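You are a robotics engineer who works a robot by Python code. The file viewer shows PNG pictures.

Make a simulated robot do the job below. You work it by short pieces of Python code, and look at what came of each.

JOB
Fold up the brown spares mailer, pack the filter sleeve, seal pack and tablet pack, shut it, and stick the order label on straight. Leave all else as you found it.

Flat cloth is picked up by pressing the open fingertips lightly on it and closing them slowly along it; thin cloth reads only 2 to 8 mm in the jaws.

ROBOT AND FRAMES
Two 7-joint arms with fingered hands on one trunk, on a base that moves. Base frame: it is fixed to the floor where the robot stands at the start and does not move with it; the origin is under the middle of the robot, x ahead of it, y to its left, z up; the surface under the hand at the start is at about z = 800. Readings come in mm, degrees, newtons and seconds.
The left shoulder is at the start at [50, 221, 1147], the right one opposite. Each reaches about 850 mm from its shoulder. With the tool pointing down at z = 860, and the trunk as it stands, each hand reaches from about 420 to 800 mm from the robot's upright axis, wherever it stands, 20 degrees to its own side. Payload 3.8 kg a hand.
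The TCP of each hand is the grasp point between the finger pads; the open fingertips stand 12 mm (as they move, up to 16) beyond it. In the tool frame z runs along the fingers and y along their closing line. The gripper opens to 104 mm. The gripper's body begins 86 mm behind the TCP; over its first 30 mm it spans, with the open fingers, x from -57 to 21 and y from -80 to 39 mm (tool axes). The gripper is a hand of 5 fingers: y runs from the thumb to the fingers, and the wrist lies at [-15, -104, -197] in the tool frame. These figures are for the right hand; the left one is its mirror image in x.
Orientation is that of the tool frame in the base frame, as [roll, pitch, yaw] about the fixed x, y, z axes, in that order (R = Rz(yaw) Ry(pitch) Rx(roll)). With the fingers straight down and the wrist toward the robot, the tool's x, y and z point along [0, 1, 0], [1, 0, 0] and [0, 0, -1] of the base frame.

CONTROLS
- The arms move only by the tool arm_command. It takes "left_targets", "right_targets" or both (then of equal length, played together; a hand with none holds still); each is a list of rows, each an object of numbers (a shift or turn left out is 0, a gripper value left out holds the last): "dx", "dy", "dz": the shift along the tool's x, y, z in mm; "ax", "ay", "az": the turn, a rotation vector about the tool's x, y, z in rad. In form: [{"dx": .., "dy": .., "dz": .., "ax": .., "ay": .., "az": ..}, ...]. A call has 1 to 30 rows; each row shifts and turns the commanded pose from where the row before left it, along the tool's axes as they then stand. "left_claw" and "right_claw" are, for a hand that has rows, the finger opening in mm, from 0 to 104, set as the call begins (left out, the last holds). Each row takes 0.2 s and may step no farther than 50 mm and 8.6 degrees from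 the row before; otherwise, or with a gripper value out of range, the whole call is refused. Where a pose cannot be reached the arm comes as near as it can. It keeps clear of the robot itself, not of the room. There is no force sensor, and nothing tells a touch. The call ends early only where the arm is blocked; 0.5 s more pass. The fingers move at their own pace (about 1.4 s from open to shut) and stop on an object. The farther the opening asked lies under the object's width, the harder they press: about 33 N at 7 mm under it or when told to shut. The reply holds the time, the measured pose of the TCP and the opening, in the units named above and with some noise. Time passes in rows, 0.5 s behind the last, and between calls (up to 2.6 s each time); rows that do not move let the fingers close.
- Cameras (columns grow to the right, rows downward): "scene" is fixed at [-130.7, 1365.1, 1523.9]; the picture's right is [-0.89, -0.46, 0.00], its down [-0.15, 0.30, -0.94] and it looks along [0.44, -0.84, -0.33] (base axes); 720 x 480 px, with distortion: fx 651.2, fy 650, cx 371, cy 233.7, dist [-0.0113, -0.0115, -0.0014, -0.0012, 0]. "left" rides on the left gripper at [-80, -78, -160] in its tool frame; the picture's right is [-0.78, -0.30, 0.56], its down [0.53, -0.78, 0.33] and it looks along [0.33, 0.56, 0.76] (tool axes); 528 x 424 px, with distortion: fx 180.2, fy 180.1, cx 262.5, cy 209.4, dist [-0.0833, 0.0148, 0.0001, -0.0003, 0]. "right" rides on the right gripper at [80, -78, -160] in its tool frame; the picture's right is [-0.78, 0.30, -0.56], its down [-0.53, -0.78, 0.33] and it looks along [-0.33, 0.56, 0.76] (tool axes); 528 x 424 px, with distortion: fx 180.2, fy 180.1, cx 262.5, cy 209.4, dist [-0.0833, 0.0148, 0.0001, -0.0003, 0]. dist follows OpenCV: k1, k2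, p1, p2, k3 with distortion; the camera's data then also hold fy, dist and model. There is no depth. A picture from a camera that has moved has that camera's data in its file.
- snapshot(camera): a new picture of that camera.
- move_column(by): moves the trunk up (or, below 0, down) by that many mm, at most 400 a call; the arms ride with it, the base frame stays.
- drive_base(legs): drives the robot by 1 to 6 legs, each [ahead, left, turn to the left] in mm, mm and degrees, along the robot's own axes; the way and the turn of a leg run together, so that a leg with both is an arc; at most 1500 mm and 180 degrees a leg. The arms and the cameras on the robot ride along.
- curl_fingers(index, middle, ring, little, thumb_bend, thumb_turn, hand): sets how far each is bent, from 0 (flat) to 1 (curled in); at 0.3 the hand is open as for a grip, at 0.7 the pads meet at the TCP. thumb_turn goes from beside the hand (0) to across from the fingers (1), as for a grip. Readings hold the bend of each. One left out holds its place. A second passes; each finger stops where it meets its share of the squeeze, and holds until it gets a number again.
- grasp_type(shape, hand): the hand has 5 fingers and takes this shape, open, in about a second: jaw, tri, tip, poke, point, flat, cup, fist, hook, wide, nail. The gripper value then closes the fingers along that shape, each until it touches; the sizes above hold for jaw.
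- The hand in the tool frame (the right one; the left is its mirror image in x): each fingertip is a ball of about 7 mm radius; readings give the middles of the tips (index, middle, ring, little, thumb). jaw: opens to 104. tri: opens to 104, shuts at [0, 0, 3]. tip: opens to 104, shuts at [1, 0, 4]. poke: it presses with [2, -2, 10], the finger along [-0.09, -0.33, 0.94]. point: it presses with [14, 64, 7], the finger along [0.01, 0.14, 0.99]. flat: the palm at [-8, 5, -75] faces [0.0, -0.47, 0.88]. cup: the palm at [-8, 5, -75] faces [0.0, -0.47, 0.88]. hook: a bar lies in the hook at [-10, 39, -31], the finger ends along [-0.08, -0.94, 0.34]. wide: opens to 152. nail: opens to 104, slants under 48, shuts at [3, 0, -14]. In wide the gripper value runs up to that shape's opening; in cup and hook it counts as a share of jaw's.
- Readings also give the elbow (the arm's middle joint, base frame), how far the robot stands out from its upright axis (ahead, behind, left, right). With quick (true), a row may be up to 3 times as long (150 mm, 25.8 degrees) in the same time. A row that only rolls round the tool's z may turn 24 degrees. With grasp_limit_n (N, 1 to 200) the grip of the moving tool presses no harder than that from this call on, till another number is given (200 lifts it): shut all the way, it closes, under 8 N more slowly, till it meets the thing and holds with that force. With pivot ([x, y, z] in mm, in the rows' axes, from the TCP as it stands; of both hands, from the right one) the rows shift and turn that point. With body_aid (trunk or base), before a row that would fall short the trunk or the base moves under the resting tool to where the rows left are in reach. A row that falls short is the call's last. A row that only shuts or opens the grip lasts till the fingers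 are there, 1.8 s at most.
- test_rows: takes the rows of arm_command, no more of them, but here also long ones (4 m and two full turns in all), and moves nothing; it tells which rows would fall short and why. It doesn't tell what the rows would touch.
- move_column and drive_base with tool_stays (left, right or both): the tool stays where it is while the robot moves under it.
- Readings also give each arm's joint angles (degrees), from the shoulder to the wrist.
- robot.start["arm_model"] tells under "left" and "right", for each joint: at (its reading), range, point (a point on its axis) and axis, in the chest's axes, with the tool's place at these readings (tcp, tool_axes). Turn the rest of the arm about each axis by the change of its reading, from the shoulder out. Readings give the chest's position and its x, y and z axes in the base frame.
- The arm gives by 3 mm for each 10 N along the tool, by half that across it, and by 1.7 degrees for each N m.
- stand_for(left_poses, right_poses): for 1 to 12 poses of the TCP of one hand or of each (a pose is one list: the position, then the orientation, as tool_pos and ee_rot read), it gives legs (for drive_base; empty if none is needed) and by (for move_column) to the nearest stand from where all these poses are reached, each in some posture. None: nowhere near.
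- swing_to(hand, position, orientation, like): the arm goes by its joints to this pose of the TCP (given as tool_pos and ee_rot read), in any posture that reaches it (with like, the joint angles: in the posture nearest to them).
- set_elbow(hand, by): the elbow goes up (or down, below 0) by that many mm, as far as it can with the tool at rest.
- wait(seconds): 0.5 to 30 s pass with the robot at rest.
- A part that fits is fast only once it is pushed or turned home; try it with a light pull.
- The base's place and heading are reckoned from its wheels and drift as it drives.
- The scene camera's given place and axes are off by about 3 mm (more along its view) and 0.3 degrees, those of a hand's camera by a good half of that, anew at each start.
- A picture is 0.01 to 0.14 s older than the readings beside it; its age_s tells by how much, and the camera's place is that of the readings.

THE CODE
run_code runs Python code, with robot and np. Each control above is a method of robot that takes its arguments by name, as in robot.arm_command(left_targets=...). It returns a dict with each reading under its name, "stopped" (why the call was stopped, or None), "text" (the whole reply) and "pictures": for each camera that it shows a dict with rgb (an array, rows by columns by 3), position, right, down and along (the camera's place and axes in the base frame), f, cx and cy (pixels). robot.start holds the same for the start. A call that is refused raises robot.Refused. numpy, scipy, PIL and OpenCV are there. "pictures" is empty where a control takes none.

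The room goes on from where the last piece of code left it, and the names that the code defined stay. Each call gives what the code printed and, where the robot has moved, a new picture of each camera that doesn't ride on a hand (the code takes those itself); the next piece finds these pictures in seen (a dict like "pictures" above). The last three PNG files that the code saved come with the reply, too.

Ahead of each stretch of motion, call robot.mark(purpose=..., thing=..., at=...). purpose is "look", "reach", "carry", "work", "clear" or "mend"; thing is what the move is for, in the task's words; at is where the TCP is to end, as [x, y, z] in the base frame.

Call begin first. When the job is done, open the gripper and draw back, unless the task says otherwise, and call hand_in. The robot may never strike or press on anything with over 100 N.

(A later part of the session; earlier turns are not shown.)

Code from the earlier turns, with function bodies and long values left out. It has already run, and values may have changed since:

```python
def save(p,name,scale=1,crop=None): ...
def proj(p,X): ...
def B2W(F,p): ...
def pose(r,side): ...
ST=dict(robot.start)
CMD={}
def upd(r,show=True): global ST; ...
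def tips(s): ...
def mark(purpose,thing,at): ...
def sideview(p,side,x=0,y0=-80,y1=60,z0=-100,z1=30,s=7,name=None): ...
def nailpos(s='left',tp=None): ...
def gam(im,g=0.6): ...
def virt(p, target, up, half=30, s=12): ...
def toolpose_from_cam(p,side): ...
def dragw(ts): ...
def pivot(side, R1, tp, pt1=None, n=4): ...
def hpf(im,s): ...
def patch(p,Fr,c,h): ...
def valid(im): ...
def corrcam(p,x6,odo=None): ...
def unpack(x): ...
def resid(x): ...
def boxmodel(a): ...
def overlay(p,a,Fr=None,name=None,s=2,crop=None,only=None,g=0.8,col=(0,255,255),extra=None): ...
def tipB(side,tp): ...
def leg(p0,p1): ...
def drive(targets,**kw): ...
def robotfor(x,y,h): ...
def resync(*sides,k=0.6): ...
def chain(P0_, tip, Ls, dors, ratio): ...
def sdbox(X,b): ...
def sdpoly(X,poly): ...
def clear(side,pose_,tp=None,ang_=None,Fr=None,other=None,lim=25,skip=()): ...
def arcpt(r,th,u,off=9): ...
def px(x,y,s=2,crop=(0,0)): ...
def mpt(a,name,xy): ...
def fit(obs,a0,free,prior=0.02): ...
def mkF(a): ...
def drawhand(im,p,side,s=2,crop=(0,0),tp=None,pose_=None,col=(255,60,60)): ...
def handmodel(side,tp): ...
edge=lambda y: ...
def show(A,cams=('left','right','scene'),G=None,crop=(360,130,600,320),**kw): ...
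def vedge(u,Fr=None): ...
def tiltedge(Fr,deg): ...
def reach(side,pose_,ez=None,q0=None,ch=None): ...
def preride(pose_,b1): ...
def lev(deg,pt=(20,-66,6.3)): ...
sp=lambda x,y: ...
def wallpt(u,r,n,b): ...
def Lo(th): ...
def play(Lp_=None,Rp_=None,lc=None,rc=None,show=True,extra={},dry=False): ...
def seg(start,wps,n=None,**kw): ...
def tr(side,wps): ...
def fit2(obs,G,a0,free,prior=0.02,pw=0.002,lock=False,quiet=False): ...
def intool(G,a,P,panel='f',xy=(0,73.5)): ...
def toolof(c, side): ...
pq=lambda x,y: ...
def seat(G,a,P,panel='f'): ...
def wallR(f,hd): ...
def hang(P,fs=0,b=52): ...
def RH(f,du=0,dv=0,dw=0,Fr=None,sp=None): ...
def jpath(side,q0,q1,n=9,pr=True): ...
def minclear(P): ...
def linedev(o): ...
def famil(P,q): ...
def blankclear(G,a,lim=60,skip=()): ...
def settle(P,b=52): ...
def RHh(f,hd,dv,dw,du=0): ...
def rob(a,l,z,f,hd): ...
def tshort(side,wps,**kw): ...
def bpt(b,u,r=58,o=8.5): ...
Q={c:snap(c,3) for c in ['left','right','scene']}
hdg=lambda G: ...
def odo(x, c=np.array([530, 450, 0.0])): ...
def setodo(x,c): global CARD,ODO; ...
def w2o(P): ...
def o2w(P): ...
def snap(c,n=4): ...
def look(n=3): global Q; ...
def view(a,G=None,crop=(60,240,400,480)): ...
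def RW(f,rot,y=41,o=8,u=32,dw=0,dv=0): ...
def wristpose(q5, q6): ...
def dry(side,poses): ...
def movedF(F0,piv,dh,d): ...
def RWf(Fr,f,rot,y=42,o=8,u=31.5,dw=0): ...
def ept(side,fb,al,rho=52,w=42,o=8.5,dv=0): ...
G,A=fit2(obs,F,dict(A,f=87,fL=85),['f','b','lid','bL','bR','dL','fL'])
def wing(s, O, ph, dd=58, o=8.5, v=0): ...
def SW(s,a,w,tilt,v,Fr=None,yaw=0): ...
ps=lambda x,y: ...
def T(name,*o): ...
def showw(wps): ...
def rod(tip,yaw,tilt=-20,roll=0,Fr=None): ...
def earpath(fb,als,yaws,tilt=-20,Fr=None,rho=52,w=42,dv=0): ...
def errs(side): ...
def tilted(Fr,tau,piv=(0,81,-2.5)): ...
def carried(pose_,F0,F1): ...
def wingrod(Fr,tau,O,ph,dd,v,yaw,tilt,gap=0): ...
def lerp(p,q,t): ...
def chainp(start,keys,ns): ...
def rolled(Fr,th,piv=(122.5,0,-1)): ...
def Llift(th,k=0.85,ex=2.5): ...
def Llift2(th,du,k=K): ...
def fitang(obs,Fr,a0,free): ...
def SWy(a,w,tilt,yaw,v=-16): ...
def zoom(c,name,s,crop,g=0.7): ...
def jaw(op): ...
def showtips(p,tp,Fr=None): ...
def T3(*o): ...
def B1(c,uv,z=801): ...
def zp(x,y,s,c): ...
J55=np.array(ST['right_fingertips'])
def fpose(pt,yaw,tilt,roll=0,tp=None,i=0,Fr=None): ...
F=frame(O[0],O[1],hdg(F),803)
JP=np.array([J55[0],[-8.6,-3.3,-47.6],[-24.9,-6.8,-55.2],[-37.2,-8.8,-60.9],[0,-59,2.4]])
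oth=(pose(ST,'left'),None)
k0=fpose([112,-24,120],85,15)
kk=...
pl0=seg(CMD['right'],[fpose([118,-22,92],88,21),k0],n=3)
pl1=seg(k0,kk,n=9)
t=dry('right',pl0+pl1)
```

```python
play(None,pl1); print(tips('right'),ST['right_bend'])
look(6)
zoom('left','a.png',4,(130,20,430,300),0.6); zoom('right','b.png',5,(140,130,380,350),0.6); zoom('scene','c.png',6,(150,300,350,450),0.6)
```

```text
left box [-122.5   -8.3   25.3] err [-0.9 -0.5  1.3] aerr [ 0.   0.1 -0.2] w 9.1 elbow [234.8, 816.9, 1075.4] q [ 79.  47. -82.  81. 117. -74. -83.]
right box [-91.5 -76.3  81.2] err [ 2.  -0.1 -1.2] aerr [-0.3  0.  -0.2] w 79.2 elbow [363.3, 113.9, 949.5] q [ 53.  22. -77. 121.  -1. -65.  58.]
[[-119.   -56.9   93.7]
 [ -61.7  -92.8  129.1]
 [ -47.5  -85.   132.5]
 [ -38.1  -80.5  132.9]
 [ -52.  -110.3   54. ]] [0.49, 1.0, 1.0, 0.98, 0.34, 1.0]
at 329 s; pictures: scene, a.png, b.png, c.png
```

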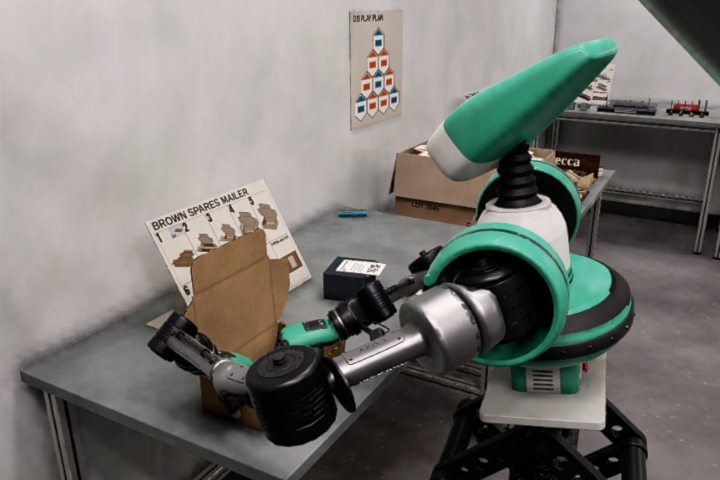

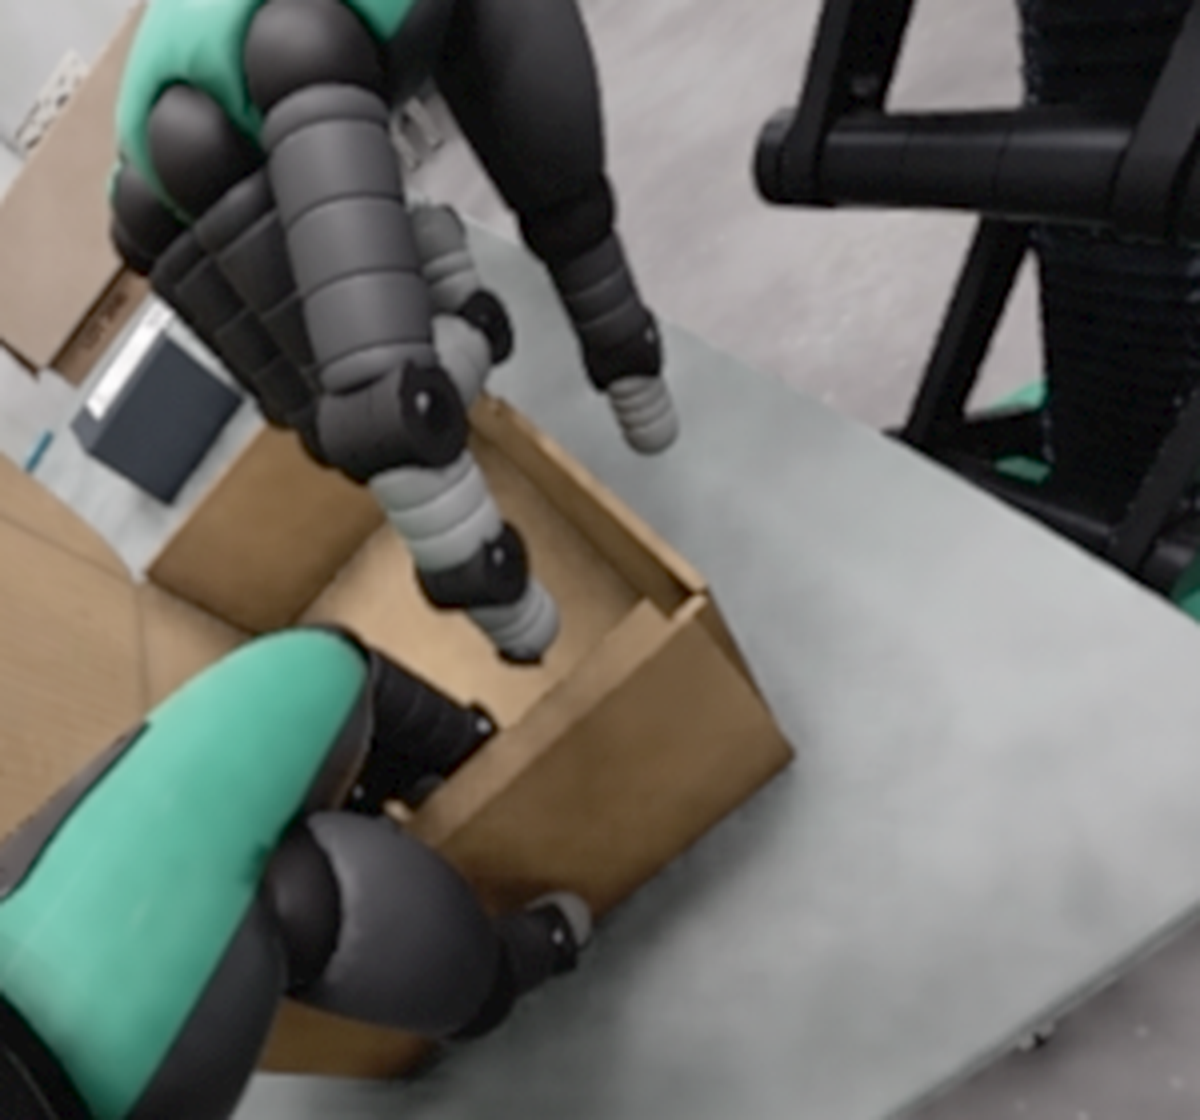

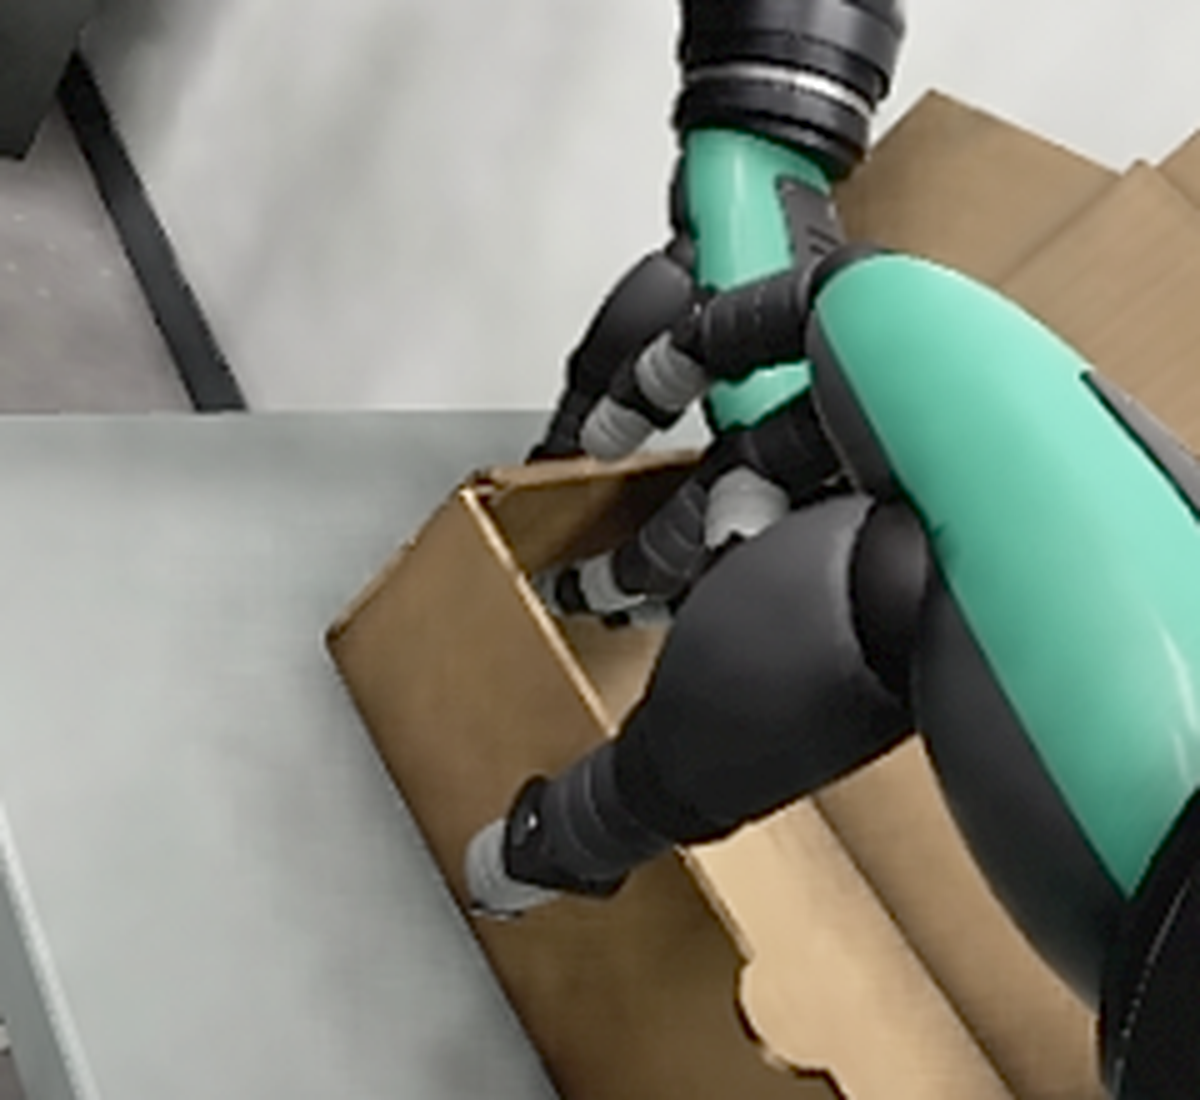

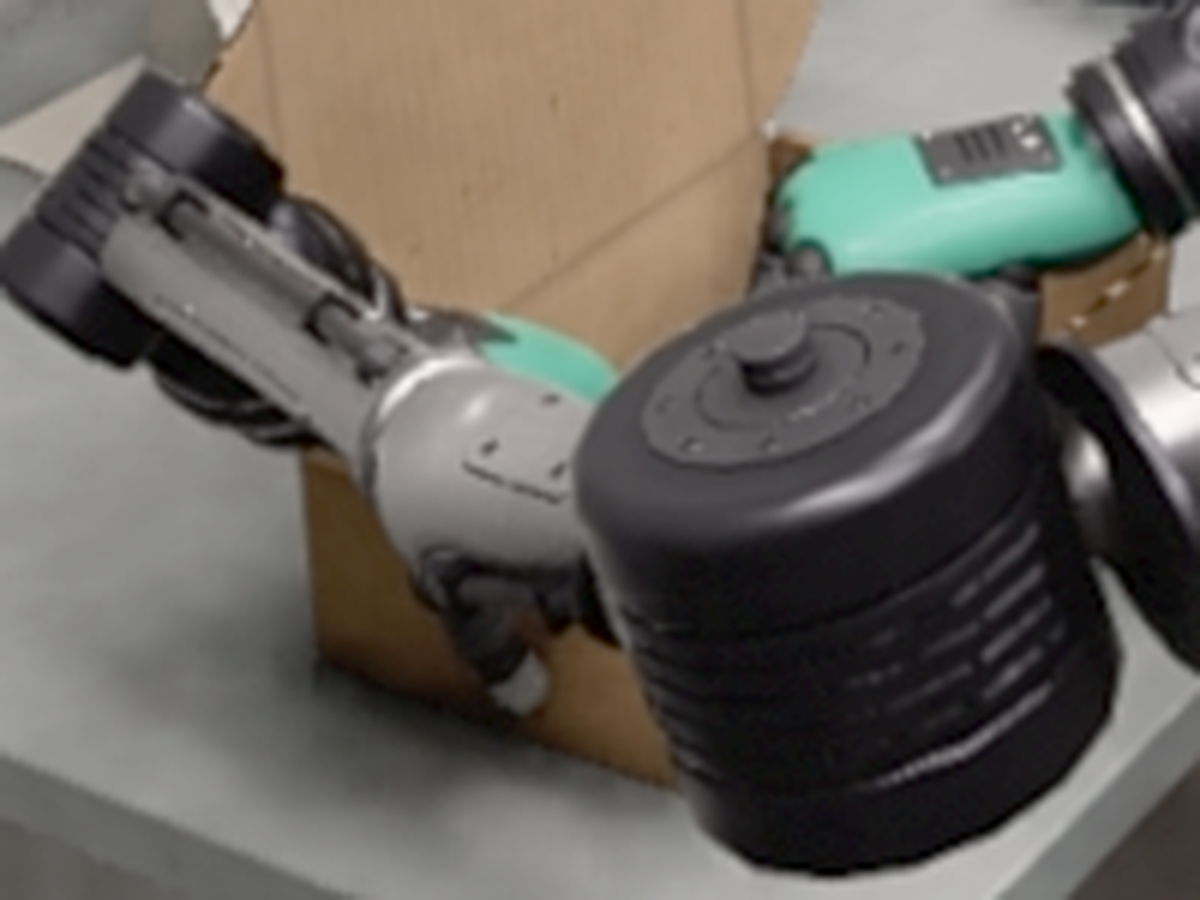

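```python
cl=(130,20);cr=(140,130)
print('inner',T3(('left',zp(643,598,4,cl)),('right',zp(503,490,5,cr))))
print('outer',T3(('left',zp(668,620,4,cl)),('right',zp(487,472,5,cr))))
print('tip',T3(('left',zp(527,628,4,cl)),('right',zp(606,433,5,cr))))
for pt in [(-119,-57,75),(-119,-57,93.7),(-116,-57,77),(-122,-57,75)]:
    print(pt,[(np.array(proj(Q[c],B2W(F,pt))).ravel()+0.5-np.array(cc))*s for c,cc,s in (('left',cl,4),('right',cr,5))])
```

```text
inner ([-116.0, -78.3, 75.2], [1.6, 1.1])
outer ([-122.5, -78.5, 73.5], [0.8, 0.5])
tip ([-117.1, -58.3, 93.0], [0.1, 0.1])
(-119, -57, 75) [array([577.2, 682.1]), array([558.7, 473.1])]
(-119, -57, 93.7) [array([523.3, 636.7]), array([606.1, 424.7])]
(-116, -57, 77) [array([565.3, 668.8]), array([570. , 477.7])]
(-122, -57, 75) [array([584. , 691.2]), array([552.3, 463.5])]
at 329 s; pictures: none, as the robot has not moved
```

```python
Qprev=dict(Q)
k1=fpose([-122.2,-57,86],45,27,tp=JP); k2=fpose([-122.6,-57,76],45,27,tp=JP)
mark('work','top of the left side wall (press tabs home)',k2[0])
play(None,chainp(CMD['right'],[k1,k2,k2],[1,3,1])); print(tips('right'),ST['right_fingertips'],tips('left'))
look(6)
save(np.hstack([gam(Qprev['left']['rgb'],0.6)[140:260,220:340],gam(Q['left']['rgb'],0.6)[140:260,220:340]]),'a.png',7)
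zoom('right','b.png',7,(180,160,330,290),0.6)
```

```text
left box [-122.5   -8.5   25.3] err [-0.9 -0.7  1.3] aerr [ 0.   0.1 -0.2] w 9.1 elbow [239.4, 816.0, 1078.5] q [ 79.  47. -82.  81. 117. -74. -83.]
right box [-93.2 -76.9  67.7] err [ 1.8 -0.7  4.3] aerr [0.2 0.4 0. ] w 81.6 elbow [354.4, 108.3, 943.2] q [ 51.  22. -78. 119.  -4. -63.  58.]
[[-121.8  -56.5   81.4]
 [ -63.1  -93.8  115.2]
 [ -48.9  -85.9  118.6]
 [ -40.1  -78.7  122.8]
 [ -53.8 -110.5   39.9]] [[5.8, 37.1, 3.8], [-9.3, -7.6, -57.5], [-24.9, -10.0, -62.6], [-36.2, -9.1, -66.9], [-4.1, -58.6, 0.9]] [[-112.6  -15.5   22.9]
 [-111.3    1.2   22. ]
 [-110.2   16.7   26. ]
 [-106.7   32.1   37.6]
 [-131.6   -7.7   23. ]]
at 330 s; pictures: scene, a.png, b.png
```

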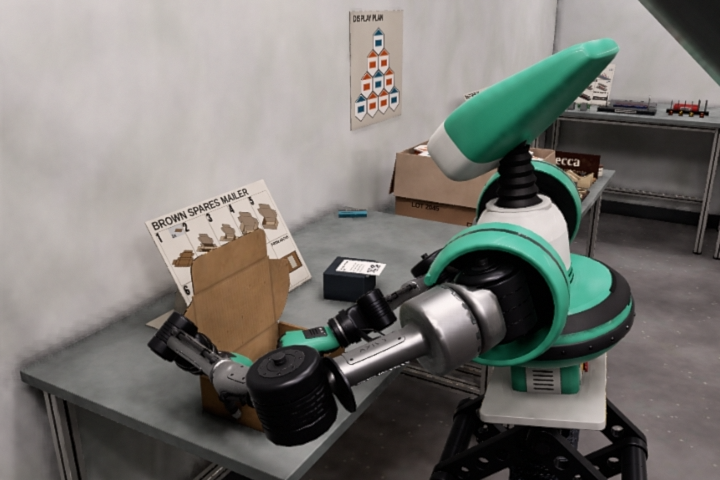

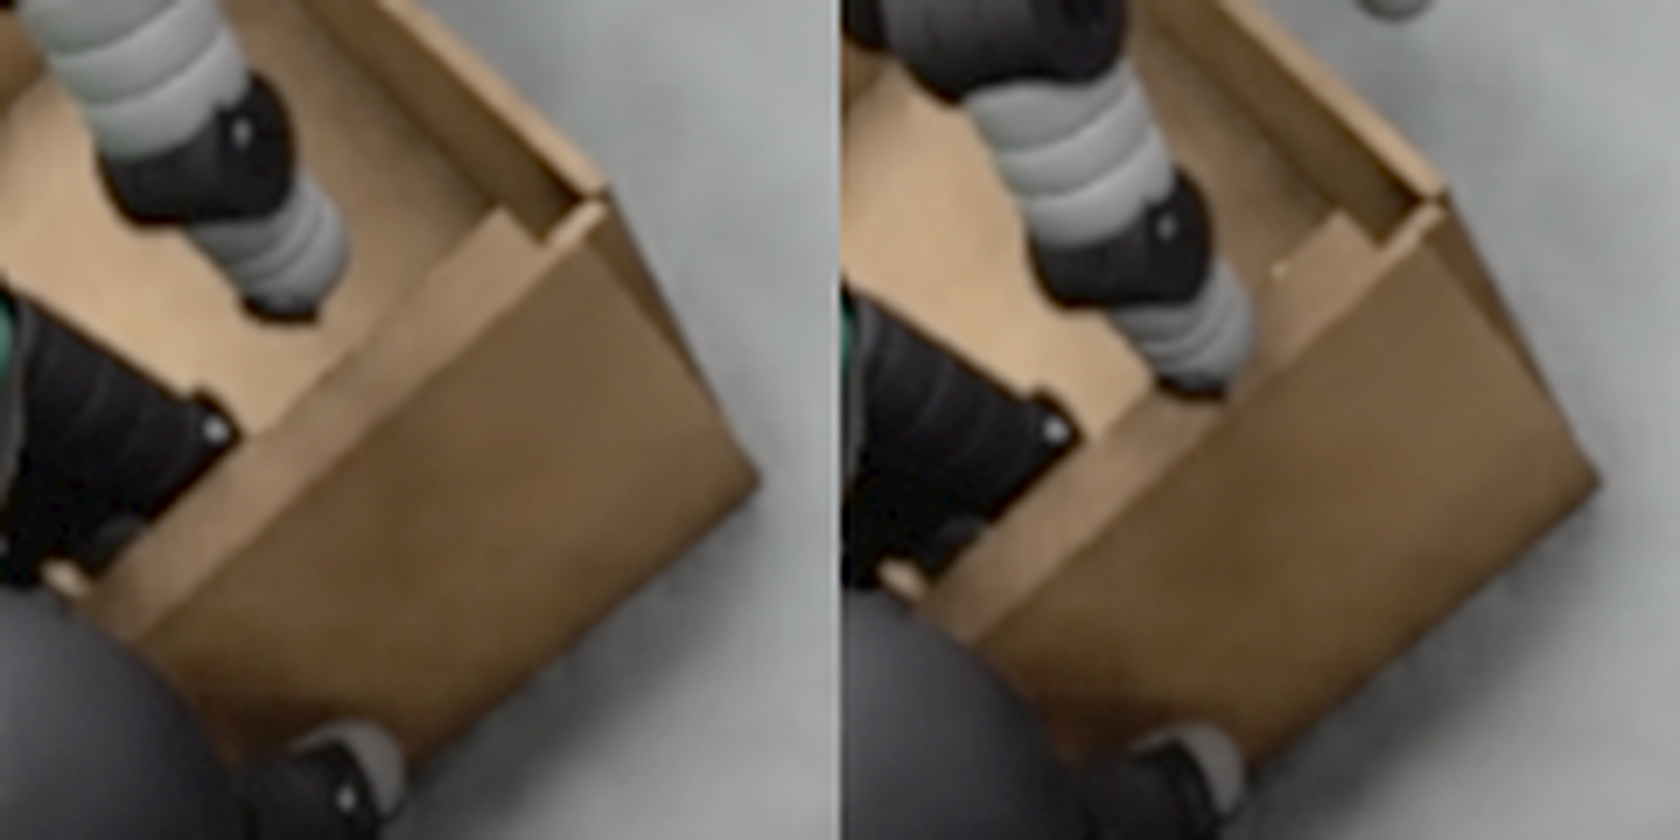

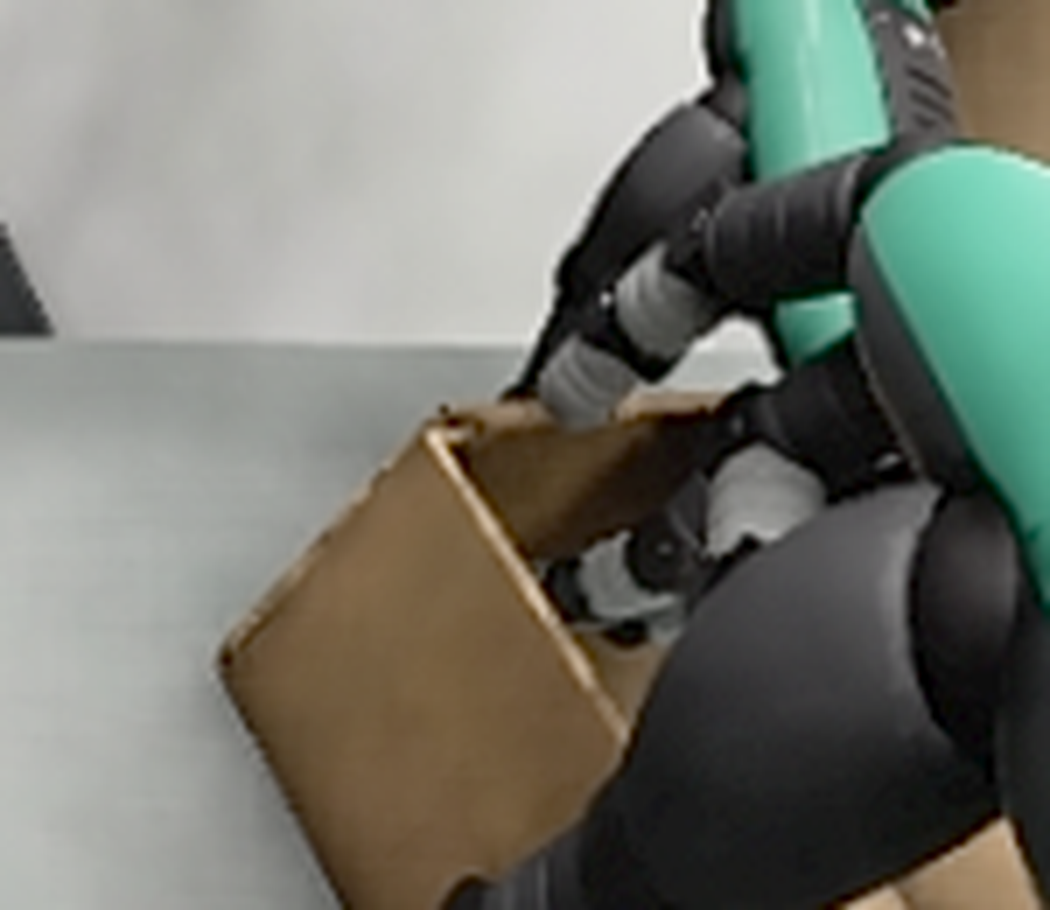

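```python
Qprev=dict(Q)
mark('clear','left side wall of the mailer',CMD['left'][0])
play([CMD['left']]*4,None,lc=42); print(tips('right')[0],tips('left'))
look(6)
save(np.hstack([gam(Qprev['left']['rgb'],0.6)[140:260,220:340],gam(Q['left']['rgb'],0.6)[140:260,220:340]]),'a.png',7)
save(np.hstack([gam(Qprev['right']['rgb'],0.45)[195:275,225:305],gam(Q['right']['rgb'],0.45)[195:275,225:305]]),'b.png',10)
```

```text
left box [-122.1   -8.1   24.9] err [-0.5 -0.3  0.9] aerr [-0.  -0.  -0.1] w 41.1 elbow [239.4, 816.0, 1078.5] q [ 79.  47. -82.  81. 117. -74. -84.]
right box [-93.4 -77.2  67.6] err [ 1.6 -1.   4.2] aerr [0.1 0.6 0.1] w 82.4 elbow [358.9, 109.0, 942.9] q [ 51.  22. -78. 119.  -4. -63.  58.]
[-122.7  -56.3   81.5] [[ -96.2  -18.4   21.9]
 [ -92.6   -2.5   21.8]
 [ -89.6   14.9   26.2]
 [ -86.1   28.    37.4]
 [-150.4   -2.9   21.1]]
at 333 s; pictures: scene, a.png, b.png
```

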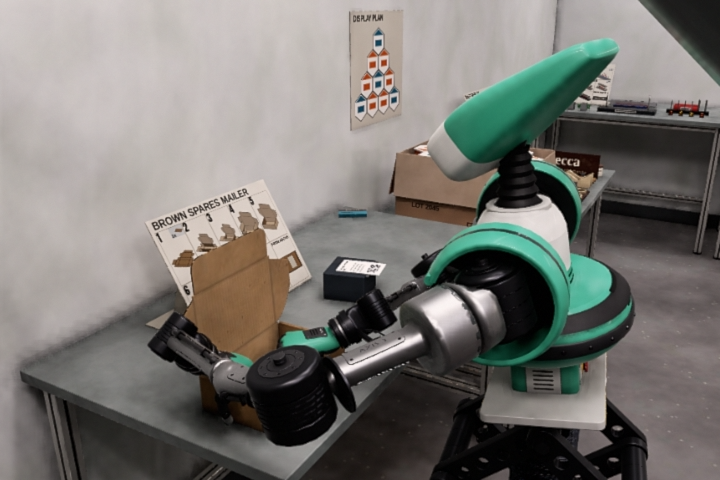

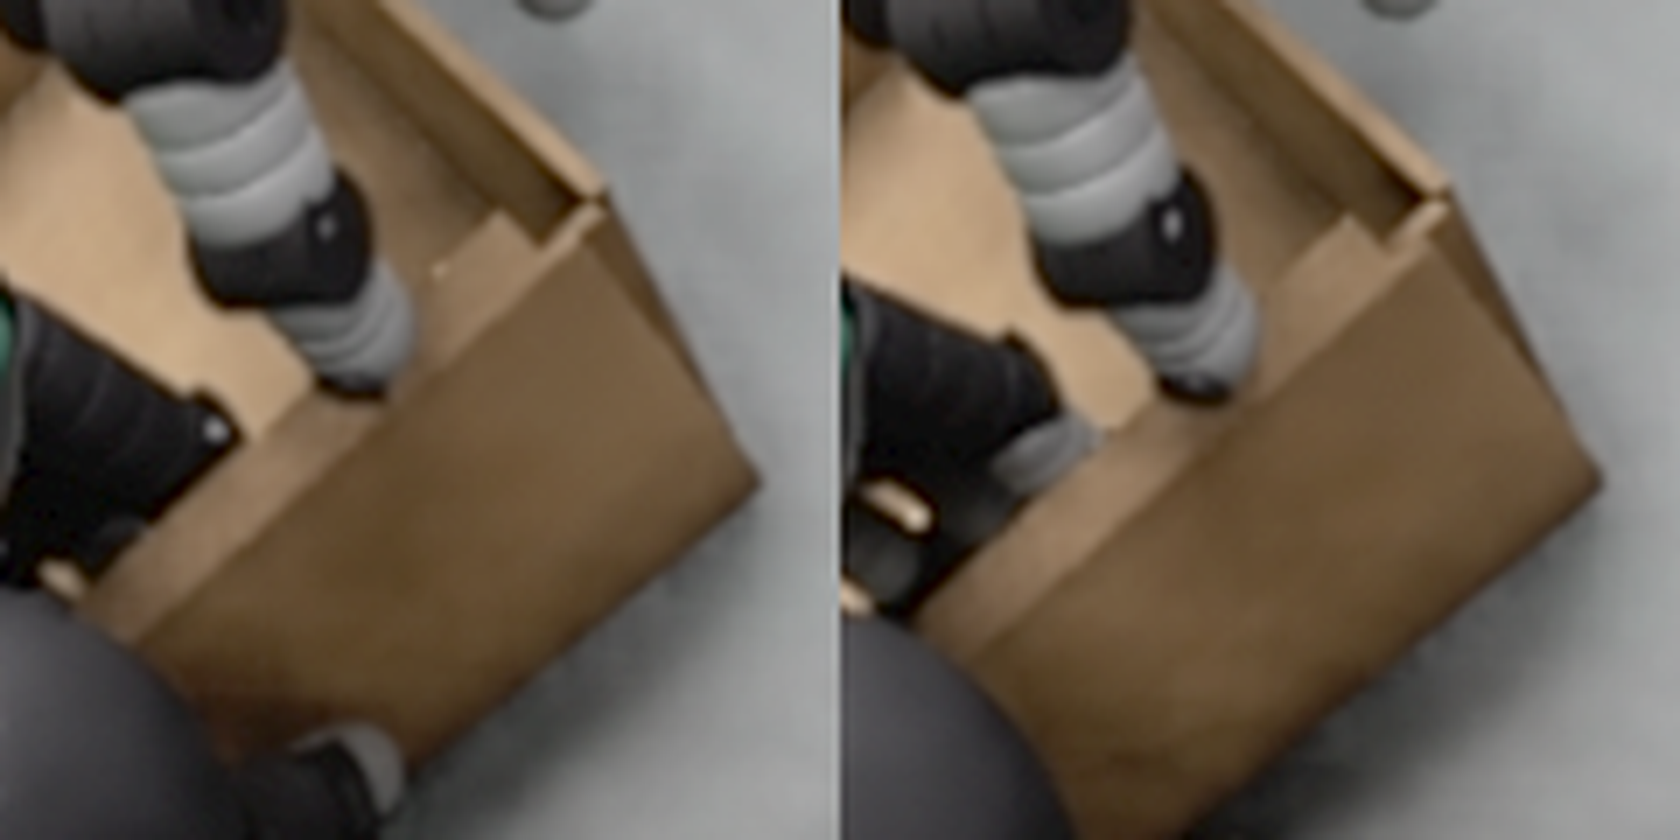

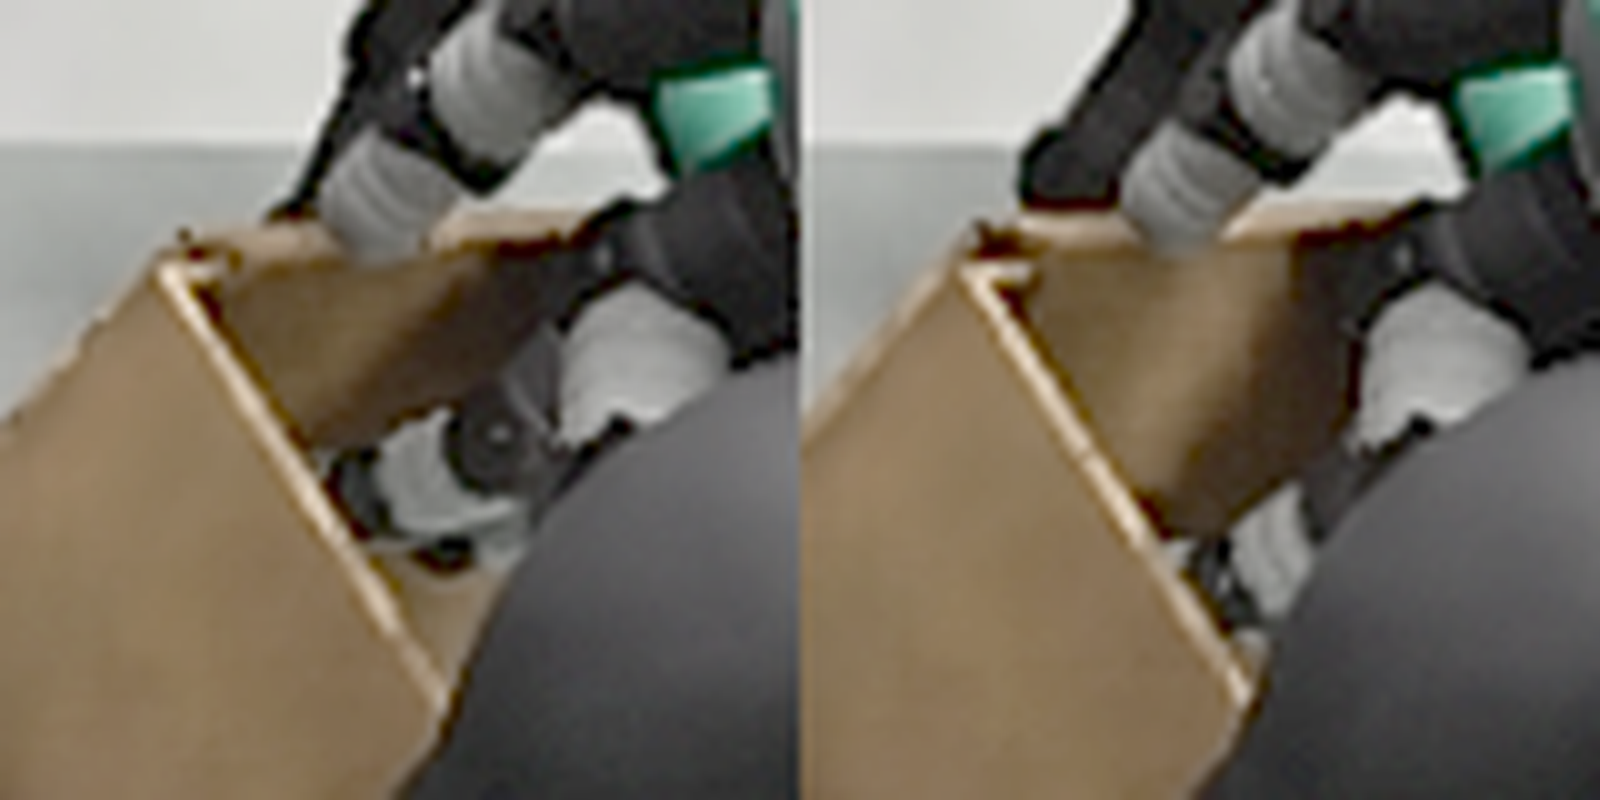

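```python
kk=[fpose([-116,-58,104],45,26,tp=JP),fpose([-70,-58,128],50,21,tp=JP),fpose([60,-35,140],66,10,tp=JP)]
pl=seg(CMD['right'],kk,n=7)
oth=(pose(ST,'left'),None)
for p in pl: print(clear('right',p,None,A,other=oth,lim=15))
t=dry('right',pl); print(t)
if 'every row' in t:
    mark('clear','top of the left side wall',kk[-1][0])
    play(None,pl)
    look(6); zoom('right','a.png',6,(170,80,370,280),0.5); zoom('left','b.png',5,(130,60,370,300),0.6)
```

```text
fL:index 15 | sL:index 13 | rL:index 13 | iL:index 14






every row is in reach
left box [-122.4   -7.7   24.6] err [-0.8  0.1  0.6] aerr [-0.  -0.1 -0.1] w 42.5 elbow [239.4, 816.0, 1078.5] q [ 79.  47. -82.  81. 117. -74. -84.]
right box [ 96.5 -45.9 138.4] err [ 1.9 -1.9  0.8] aerr [-0.1  0.   0.2] w 79.2 elbow [343.0, -53.4, 1066.9] q [ 68.  60. -63. 130.  71. -53.  11.]
at 335 s; pictures: scene, a.png, b.png
```

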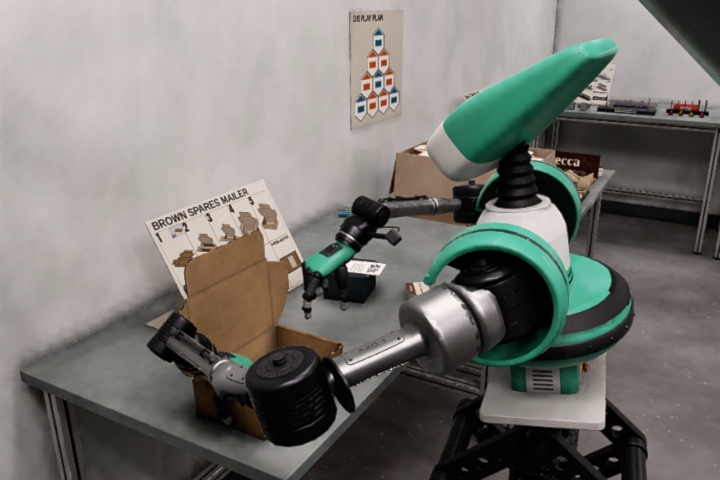

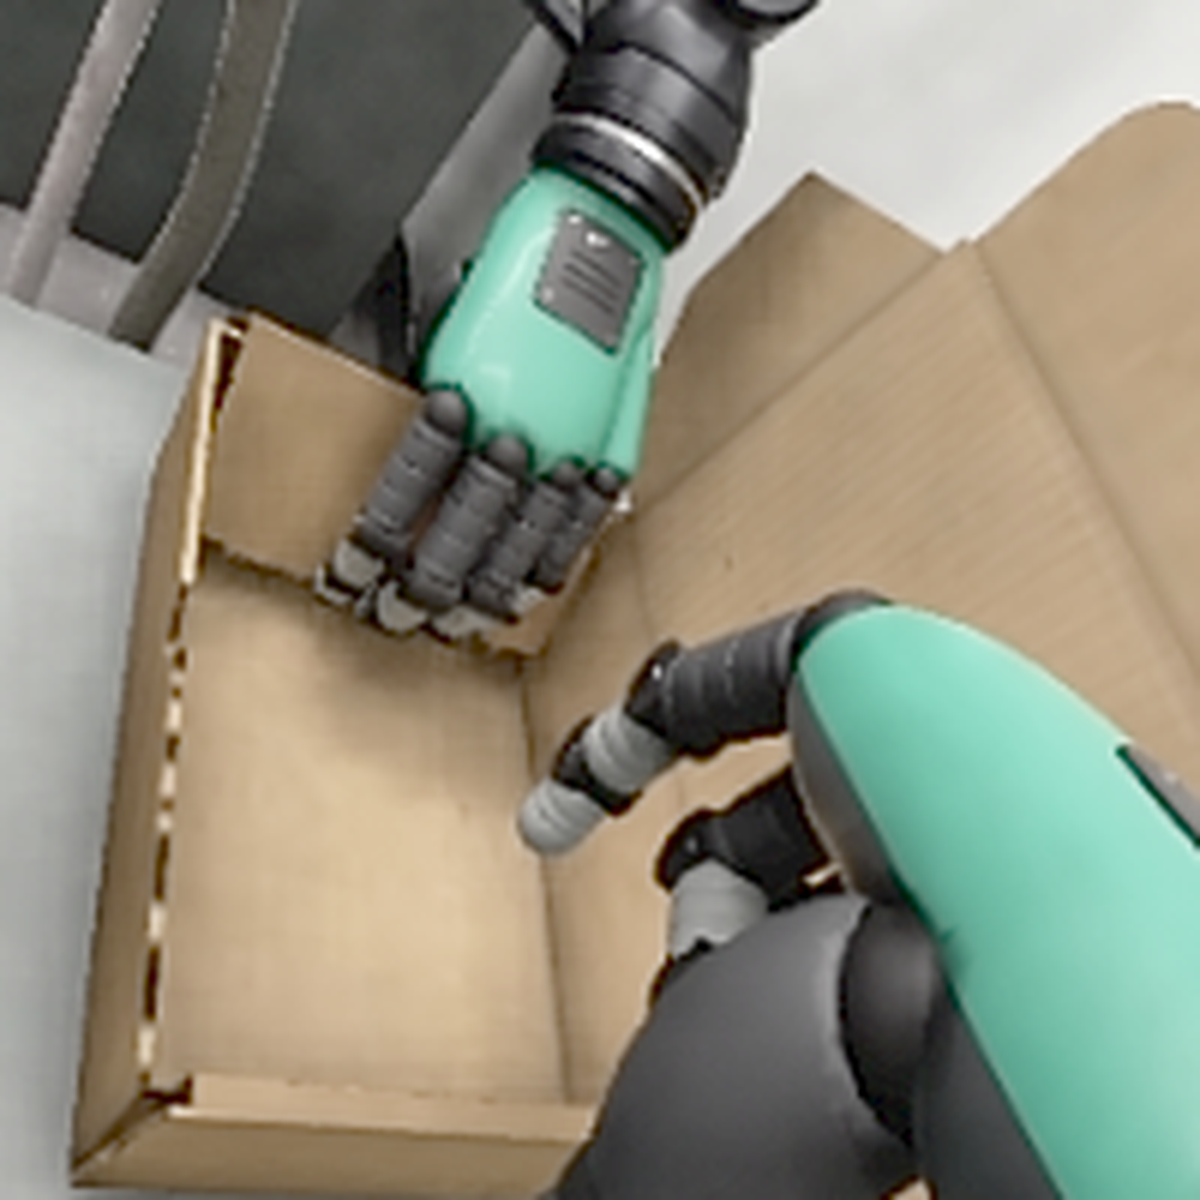

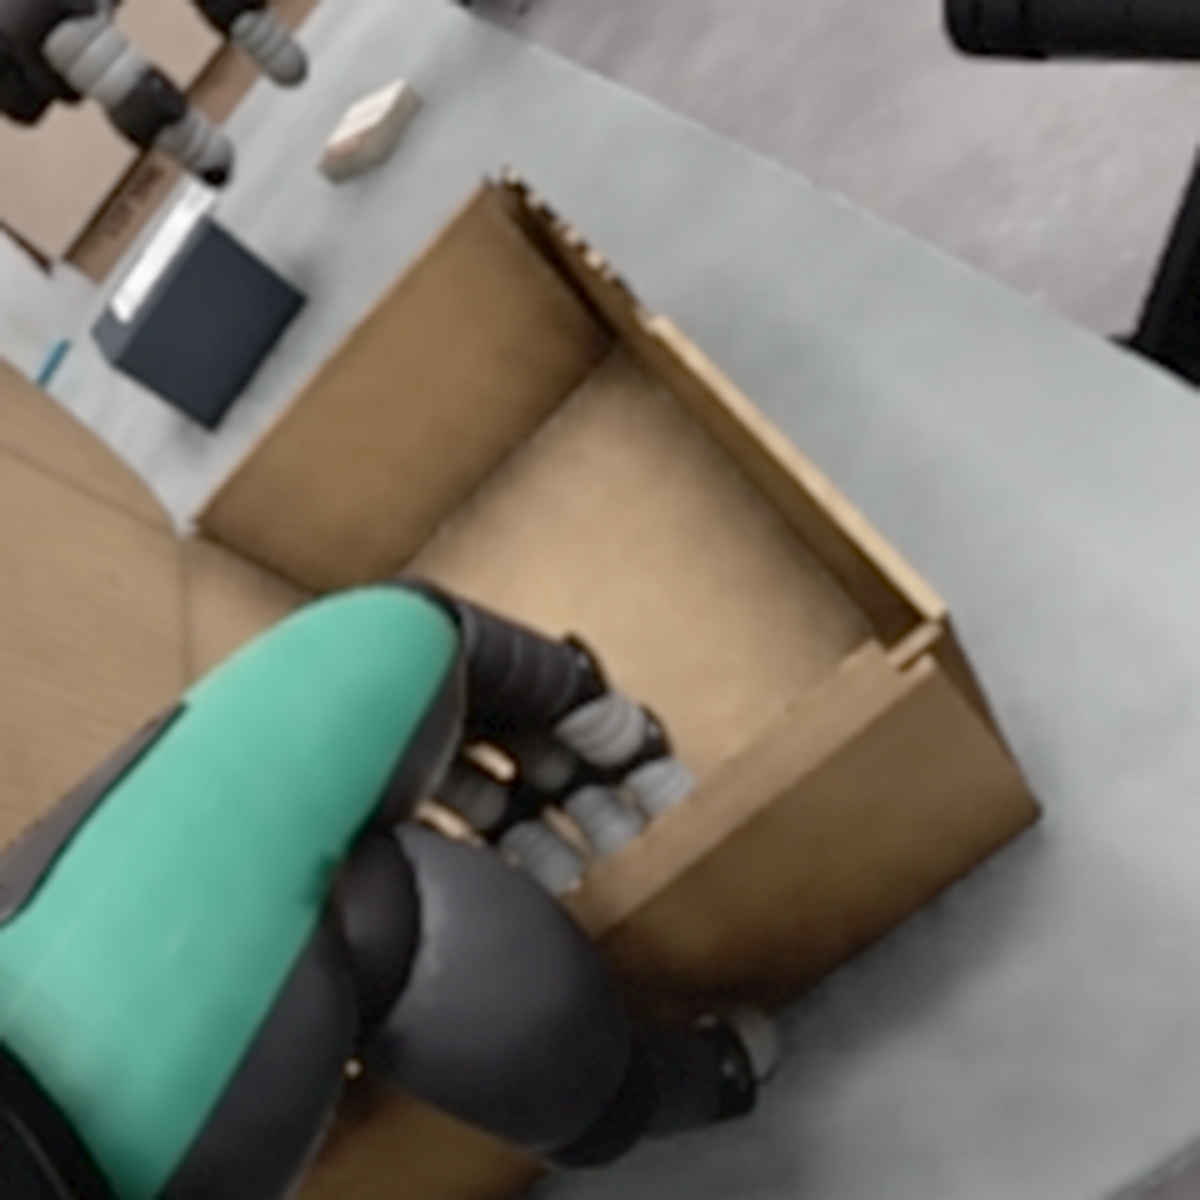

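```python
kk=[fpose([-60,-56,128],53,20,tp=JP),fpose([-110,-56,112],50,22,tp=JP),fpose([-120,-55,95],50,22,tp=JP)]
pl=seg(CMD['right'],kk,n=8)
for p in pl: print(clear('right',p,None,A,other=oth,lim=15))
t=dry('right',pl); print(t)
if 'every row' in t:
    mark('mend','left inner wall of the mailer',kk[-1][0])
    play([CMD['left']]*12,pl,lc=0,extra=dict(grasp_limit_n=16))
    print(tips('left'),tips('right')[0])
    look(8); zoom('left','a.png',9,(220,130,350,260),0.6); zoom('right','b.png',9,(180,170,310,300),0.6)
```

```text
f:thumb 14
f:thumb 10 | otherhand:index 14
f:thumb 10 | fL:index 14 | sL:index 12 | rL:index 12 | iL:index 13 | otherhand:index 14
every row is in reach
left box [-122.9   -7.9   25.7] err [-1.3 -0.1  1.7] aerr [-0.  -0.1  0. ] w 12.3 elbow [239.3, 817.3, 1075.3] q [ 79.  47. -82.  81. 117. -74. -84.]
right box [-88.7 -74.3  86.2] err [ 1.4 -1.9  0.9] aerr [-0.1 -0.3  0.2] w 79.2 elbow [379.8, 109.4, 966.4] q [ 57.  23. -75. 120.  12. -64.  50.]
[[-110.6  -15.6   23.1]
 [-110.2    1.1   22.4]
 [-108.1   18.7   26.8]
 [-106.1   32.1   38.5]
 [-130.2   -7.6   25.1]] [-118.1  -57.2   94.5]
at 338 s; pictures: scene, a.png, b.png
```

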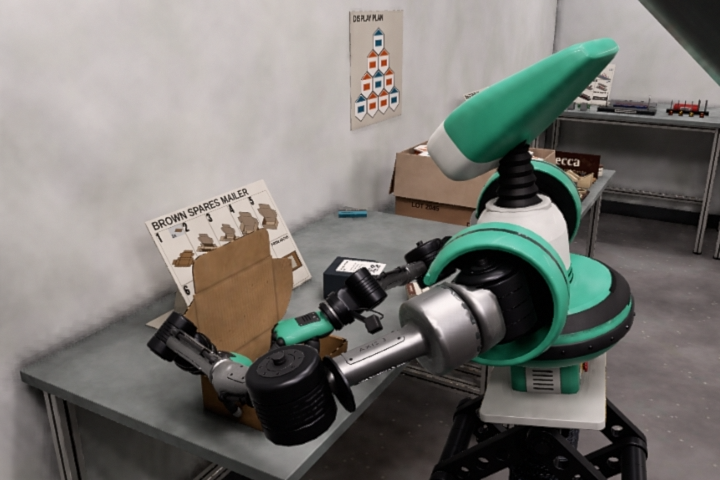

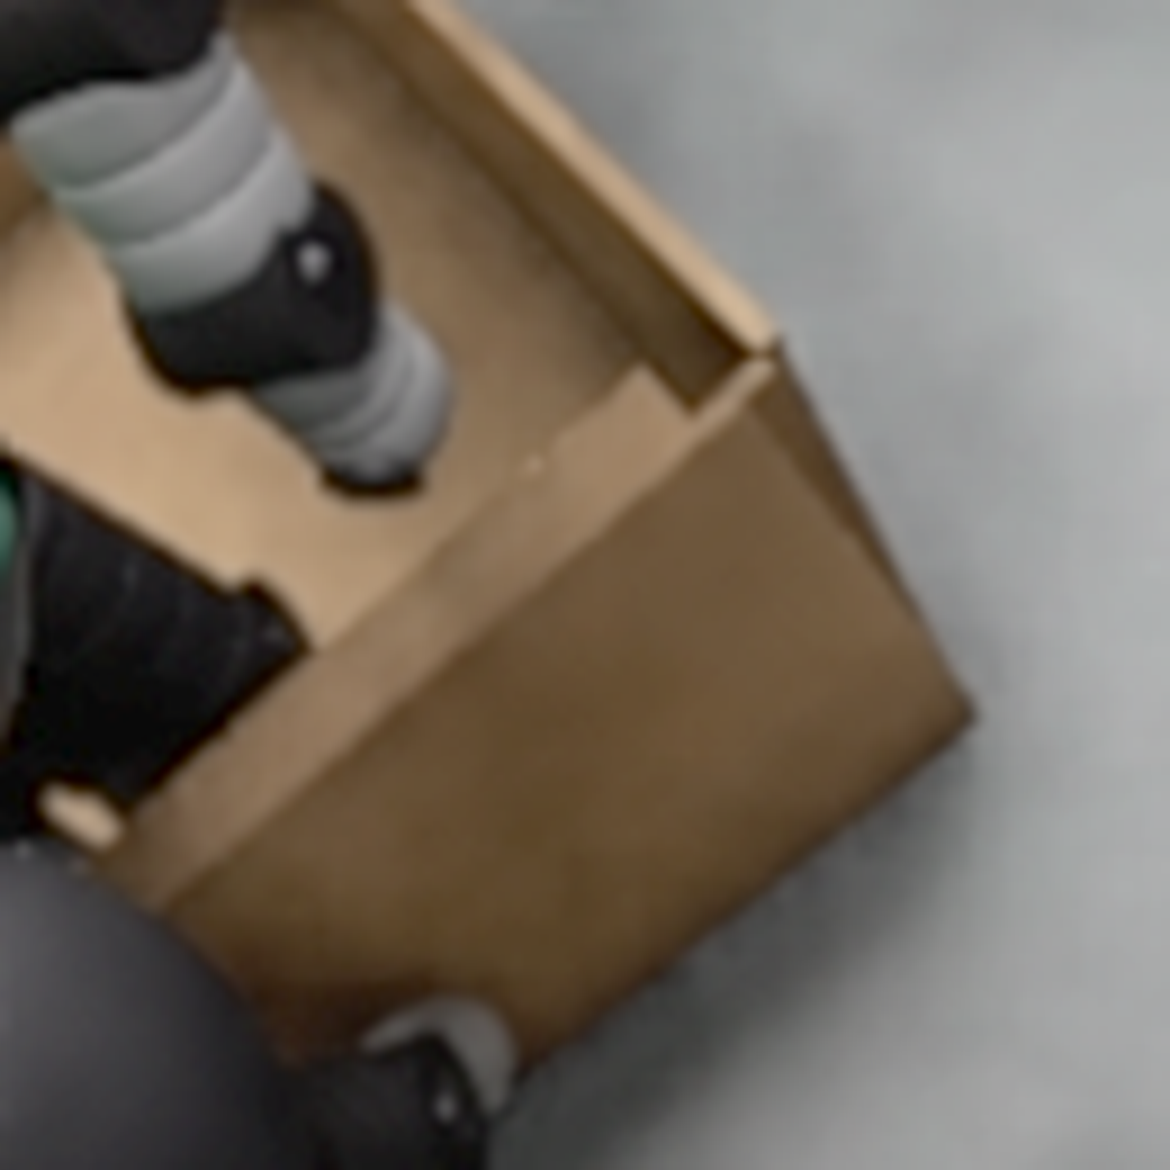

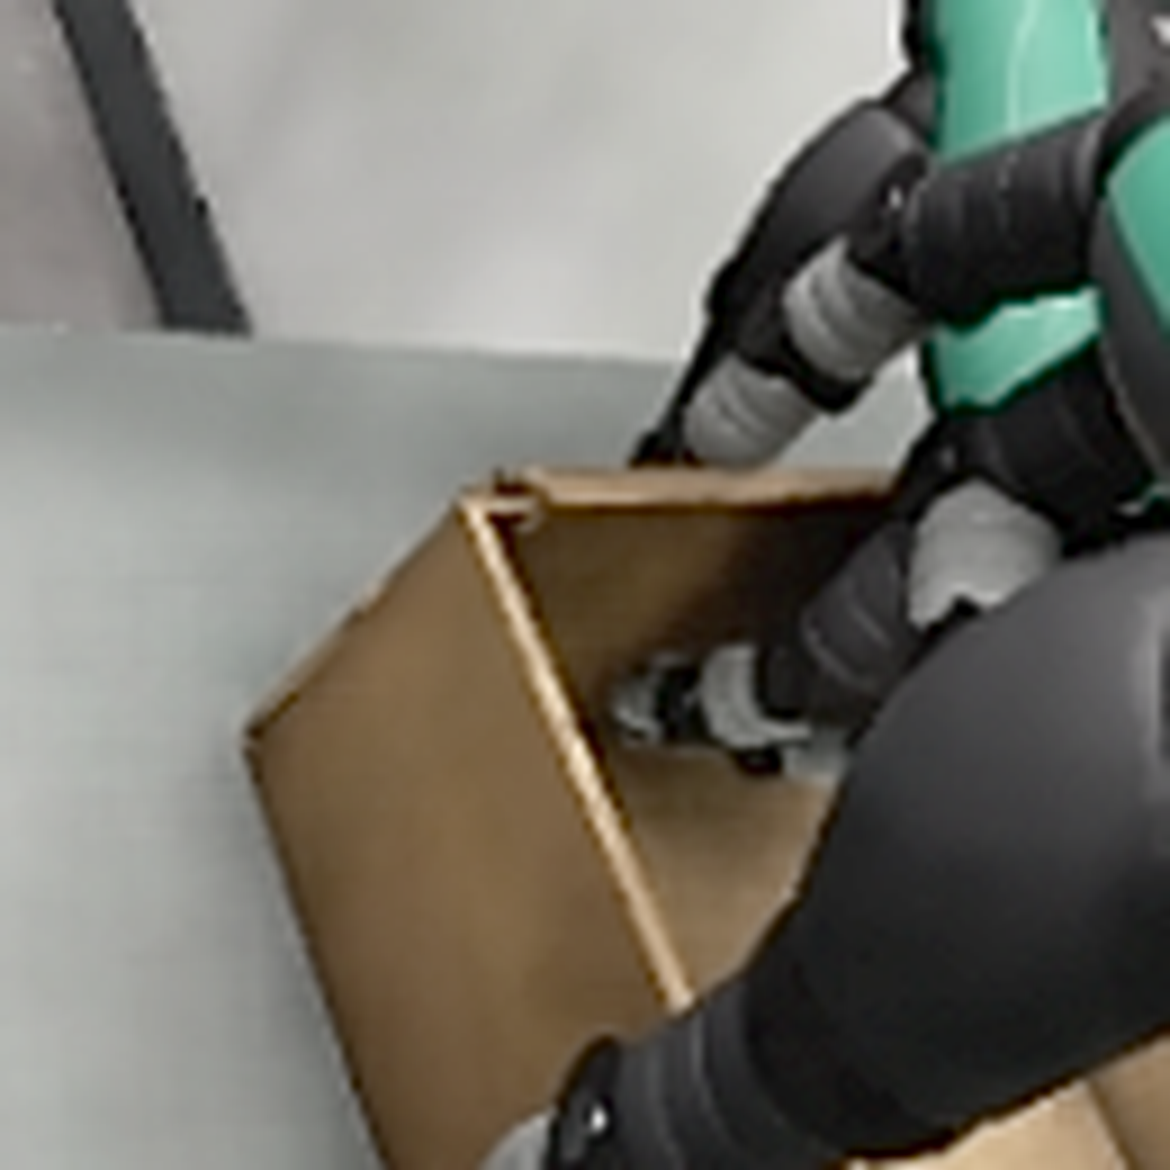

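```python
cl=(220,130);cr=(180,170)
print('inner',T3(('left',zp(642,366,9,cl)),('right',zp(548,503,9,cr))))
print('notch',T3(('left',zp(693,417,9,cl)),('right',zp(527,472,9,cr))))
print('outer top',T3(('left',zp(735,412,9,cl)),('right',zp(500,470,9,cr))))
print('front top',T3(('left',zp(783,345,9,cl)),('right',zp(462,497,9,cr))))
print('bottom',T3(('left',zp(978,715,9,cl)),('right',zp(245,745,9,cr))))
print('tip',T3(('left',zp(392,430,9,cl)),('right',zp(730,418,9,cr))))
X=pose(ST,'right'); tpw=X[0]+np.array(ST['right_fingertips'][0])@X[1].T
print([(np.array(proj(Q[c],tpw)).ravel()+0.5-np.array(cc))*9 for c,cc in (('left',cl),('right',cr))])
# inner edge line further back
for uv in [(642,366),(440,548),(315,652),(165,785)]:
    print(uv,B1('left',zp(*uv,9,cl),803+75.5))
for uv in [(735,412),(500,615),(165,905)]:
    print('o',uv,B1('left',zp(*uv,9,cl),803+73.5))
for uv in [(548,503),(720,505),(880,492)]:
    print('r',uv,B1('right',zp(*uv,9,cr),803+75.5))
```

```text
inner ([-116.4, -76.9, 75.1], [0.2, 0.2])
notch ([-122.5, -76.6, 73.2], [1.0, 0.7])
outer top ([-124.0, -79.5, 71.7], [1.1, 0.7])
front top ([-121.0, -86.5, 70.5], [1.1, 0.7])
bottom ([-122.8, -79.3, -2.0], [1.2, 0.9])
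tip ([-117.7, -57.8, 92.1], [1.4, 0.9])
[array([360. , 422.7]), array([734.4, 404.7])]
(642, 366) [[-116.9, -77.0, 75.5]]
(440, 548) [[-116.4, -53.0, 75.5]]
(315, 652) [[-115.2, -37.7, 75.5]]
(165, 785) [[-114.4, -17.7, 75.5]]
o (735, 412) [[-126.2, -80.0, 73.5]]
o (500, 615) [[-125.3, -53.5, 73.5]]
o (165, 905) [[-123.9, -11.3, 73.5]]
r (548, 503) [[-116.1, -77.1, 75.5]]
r (720, 505) [[-114.2, -44.7, 75.5]]
r (880, 492) [[-114.7, -4.9, 75.5]]
at 338 s; pictures: none, as the robot has not moved
```

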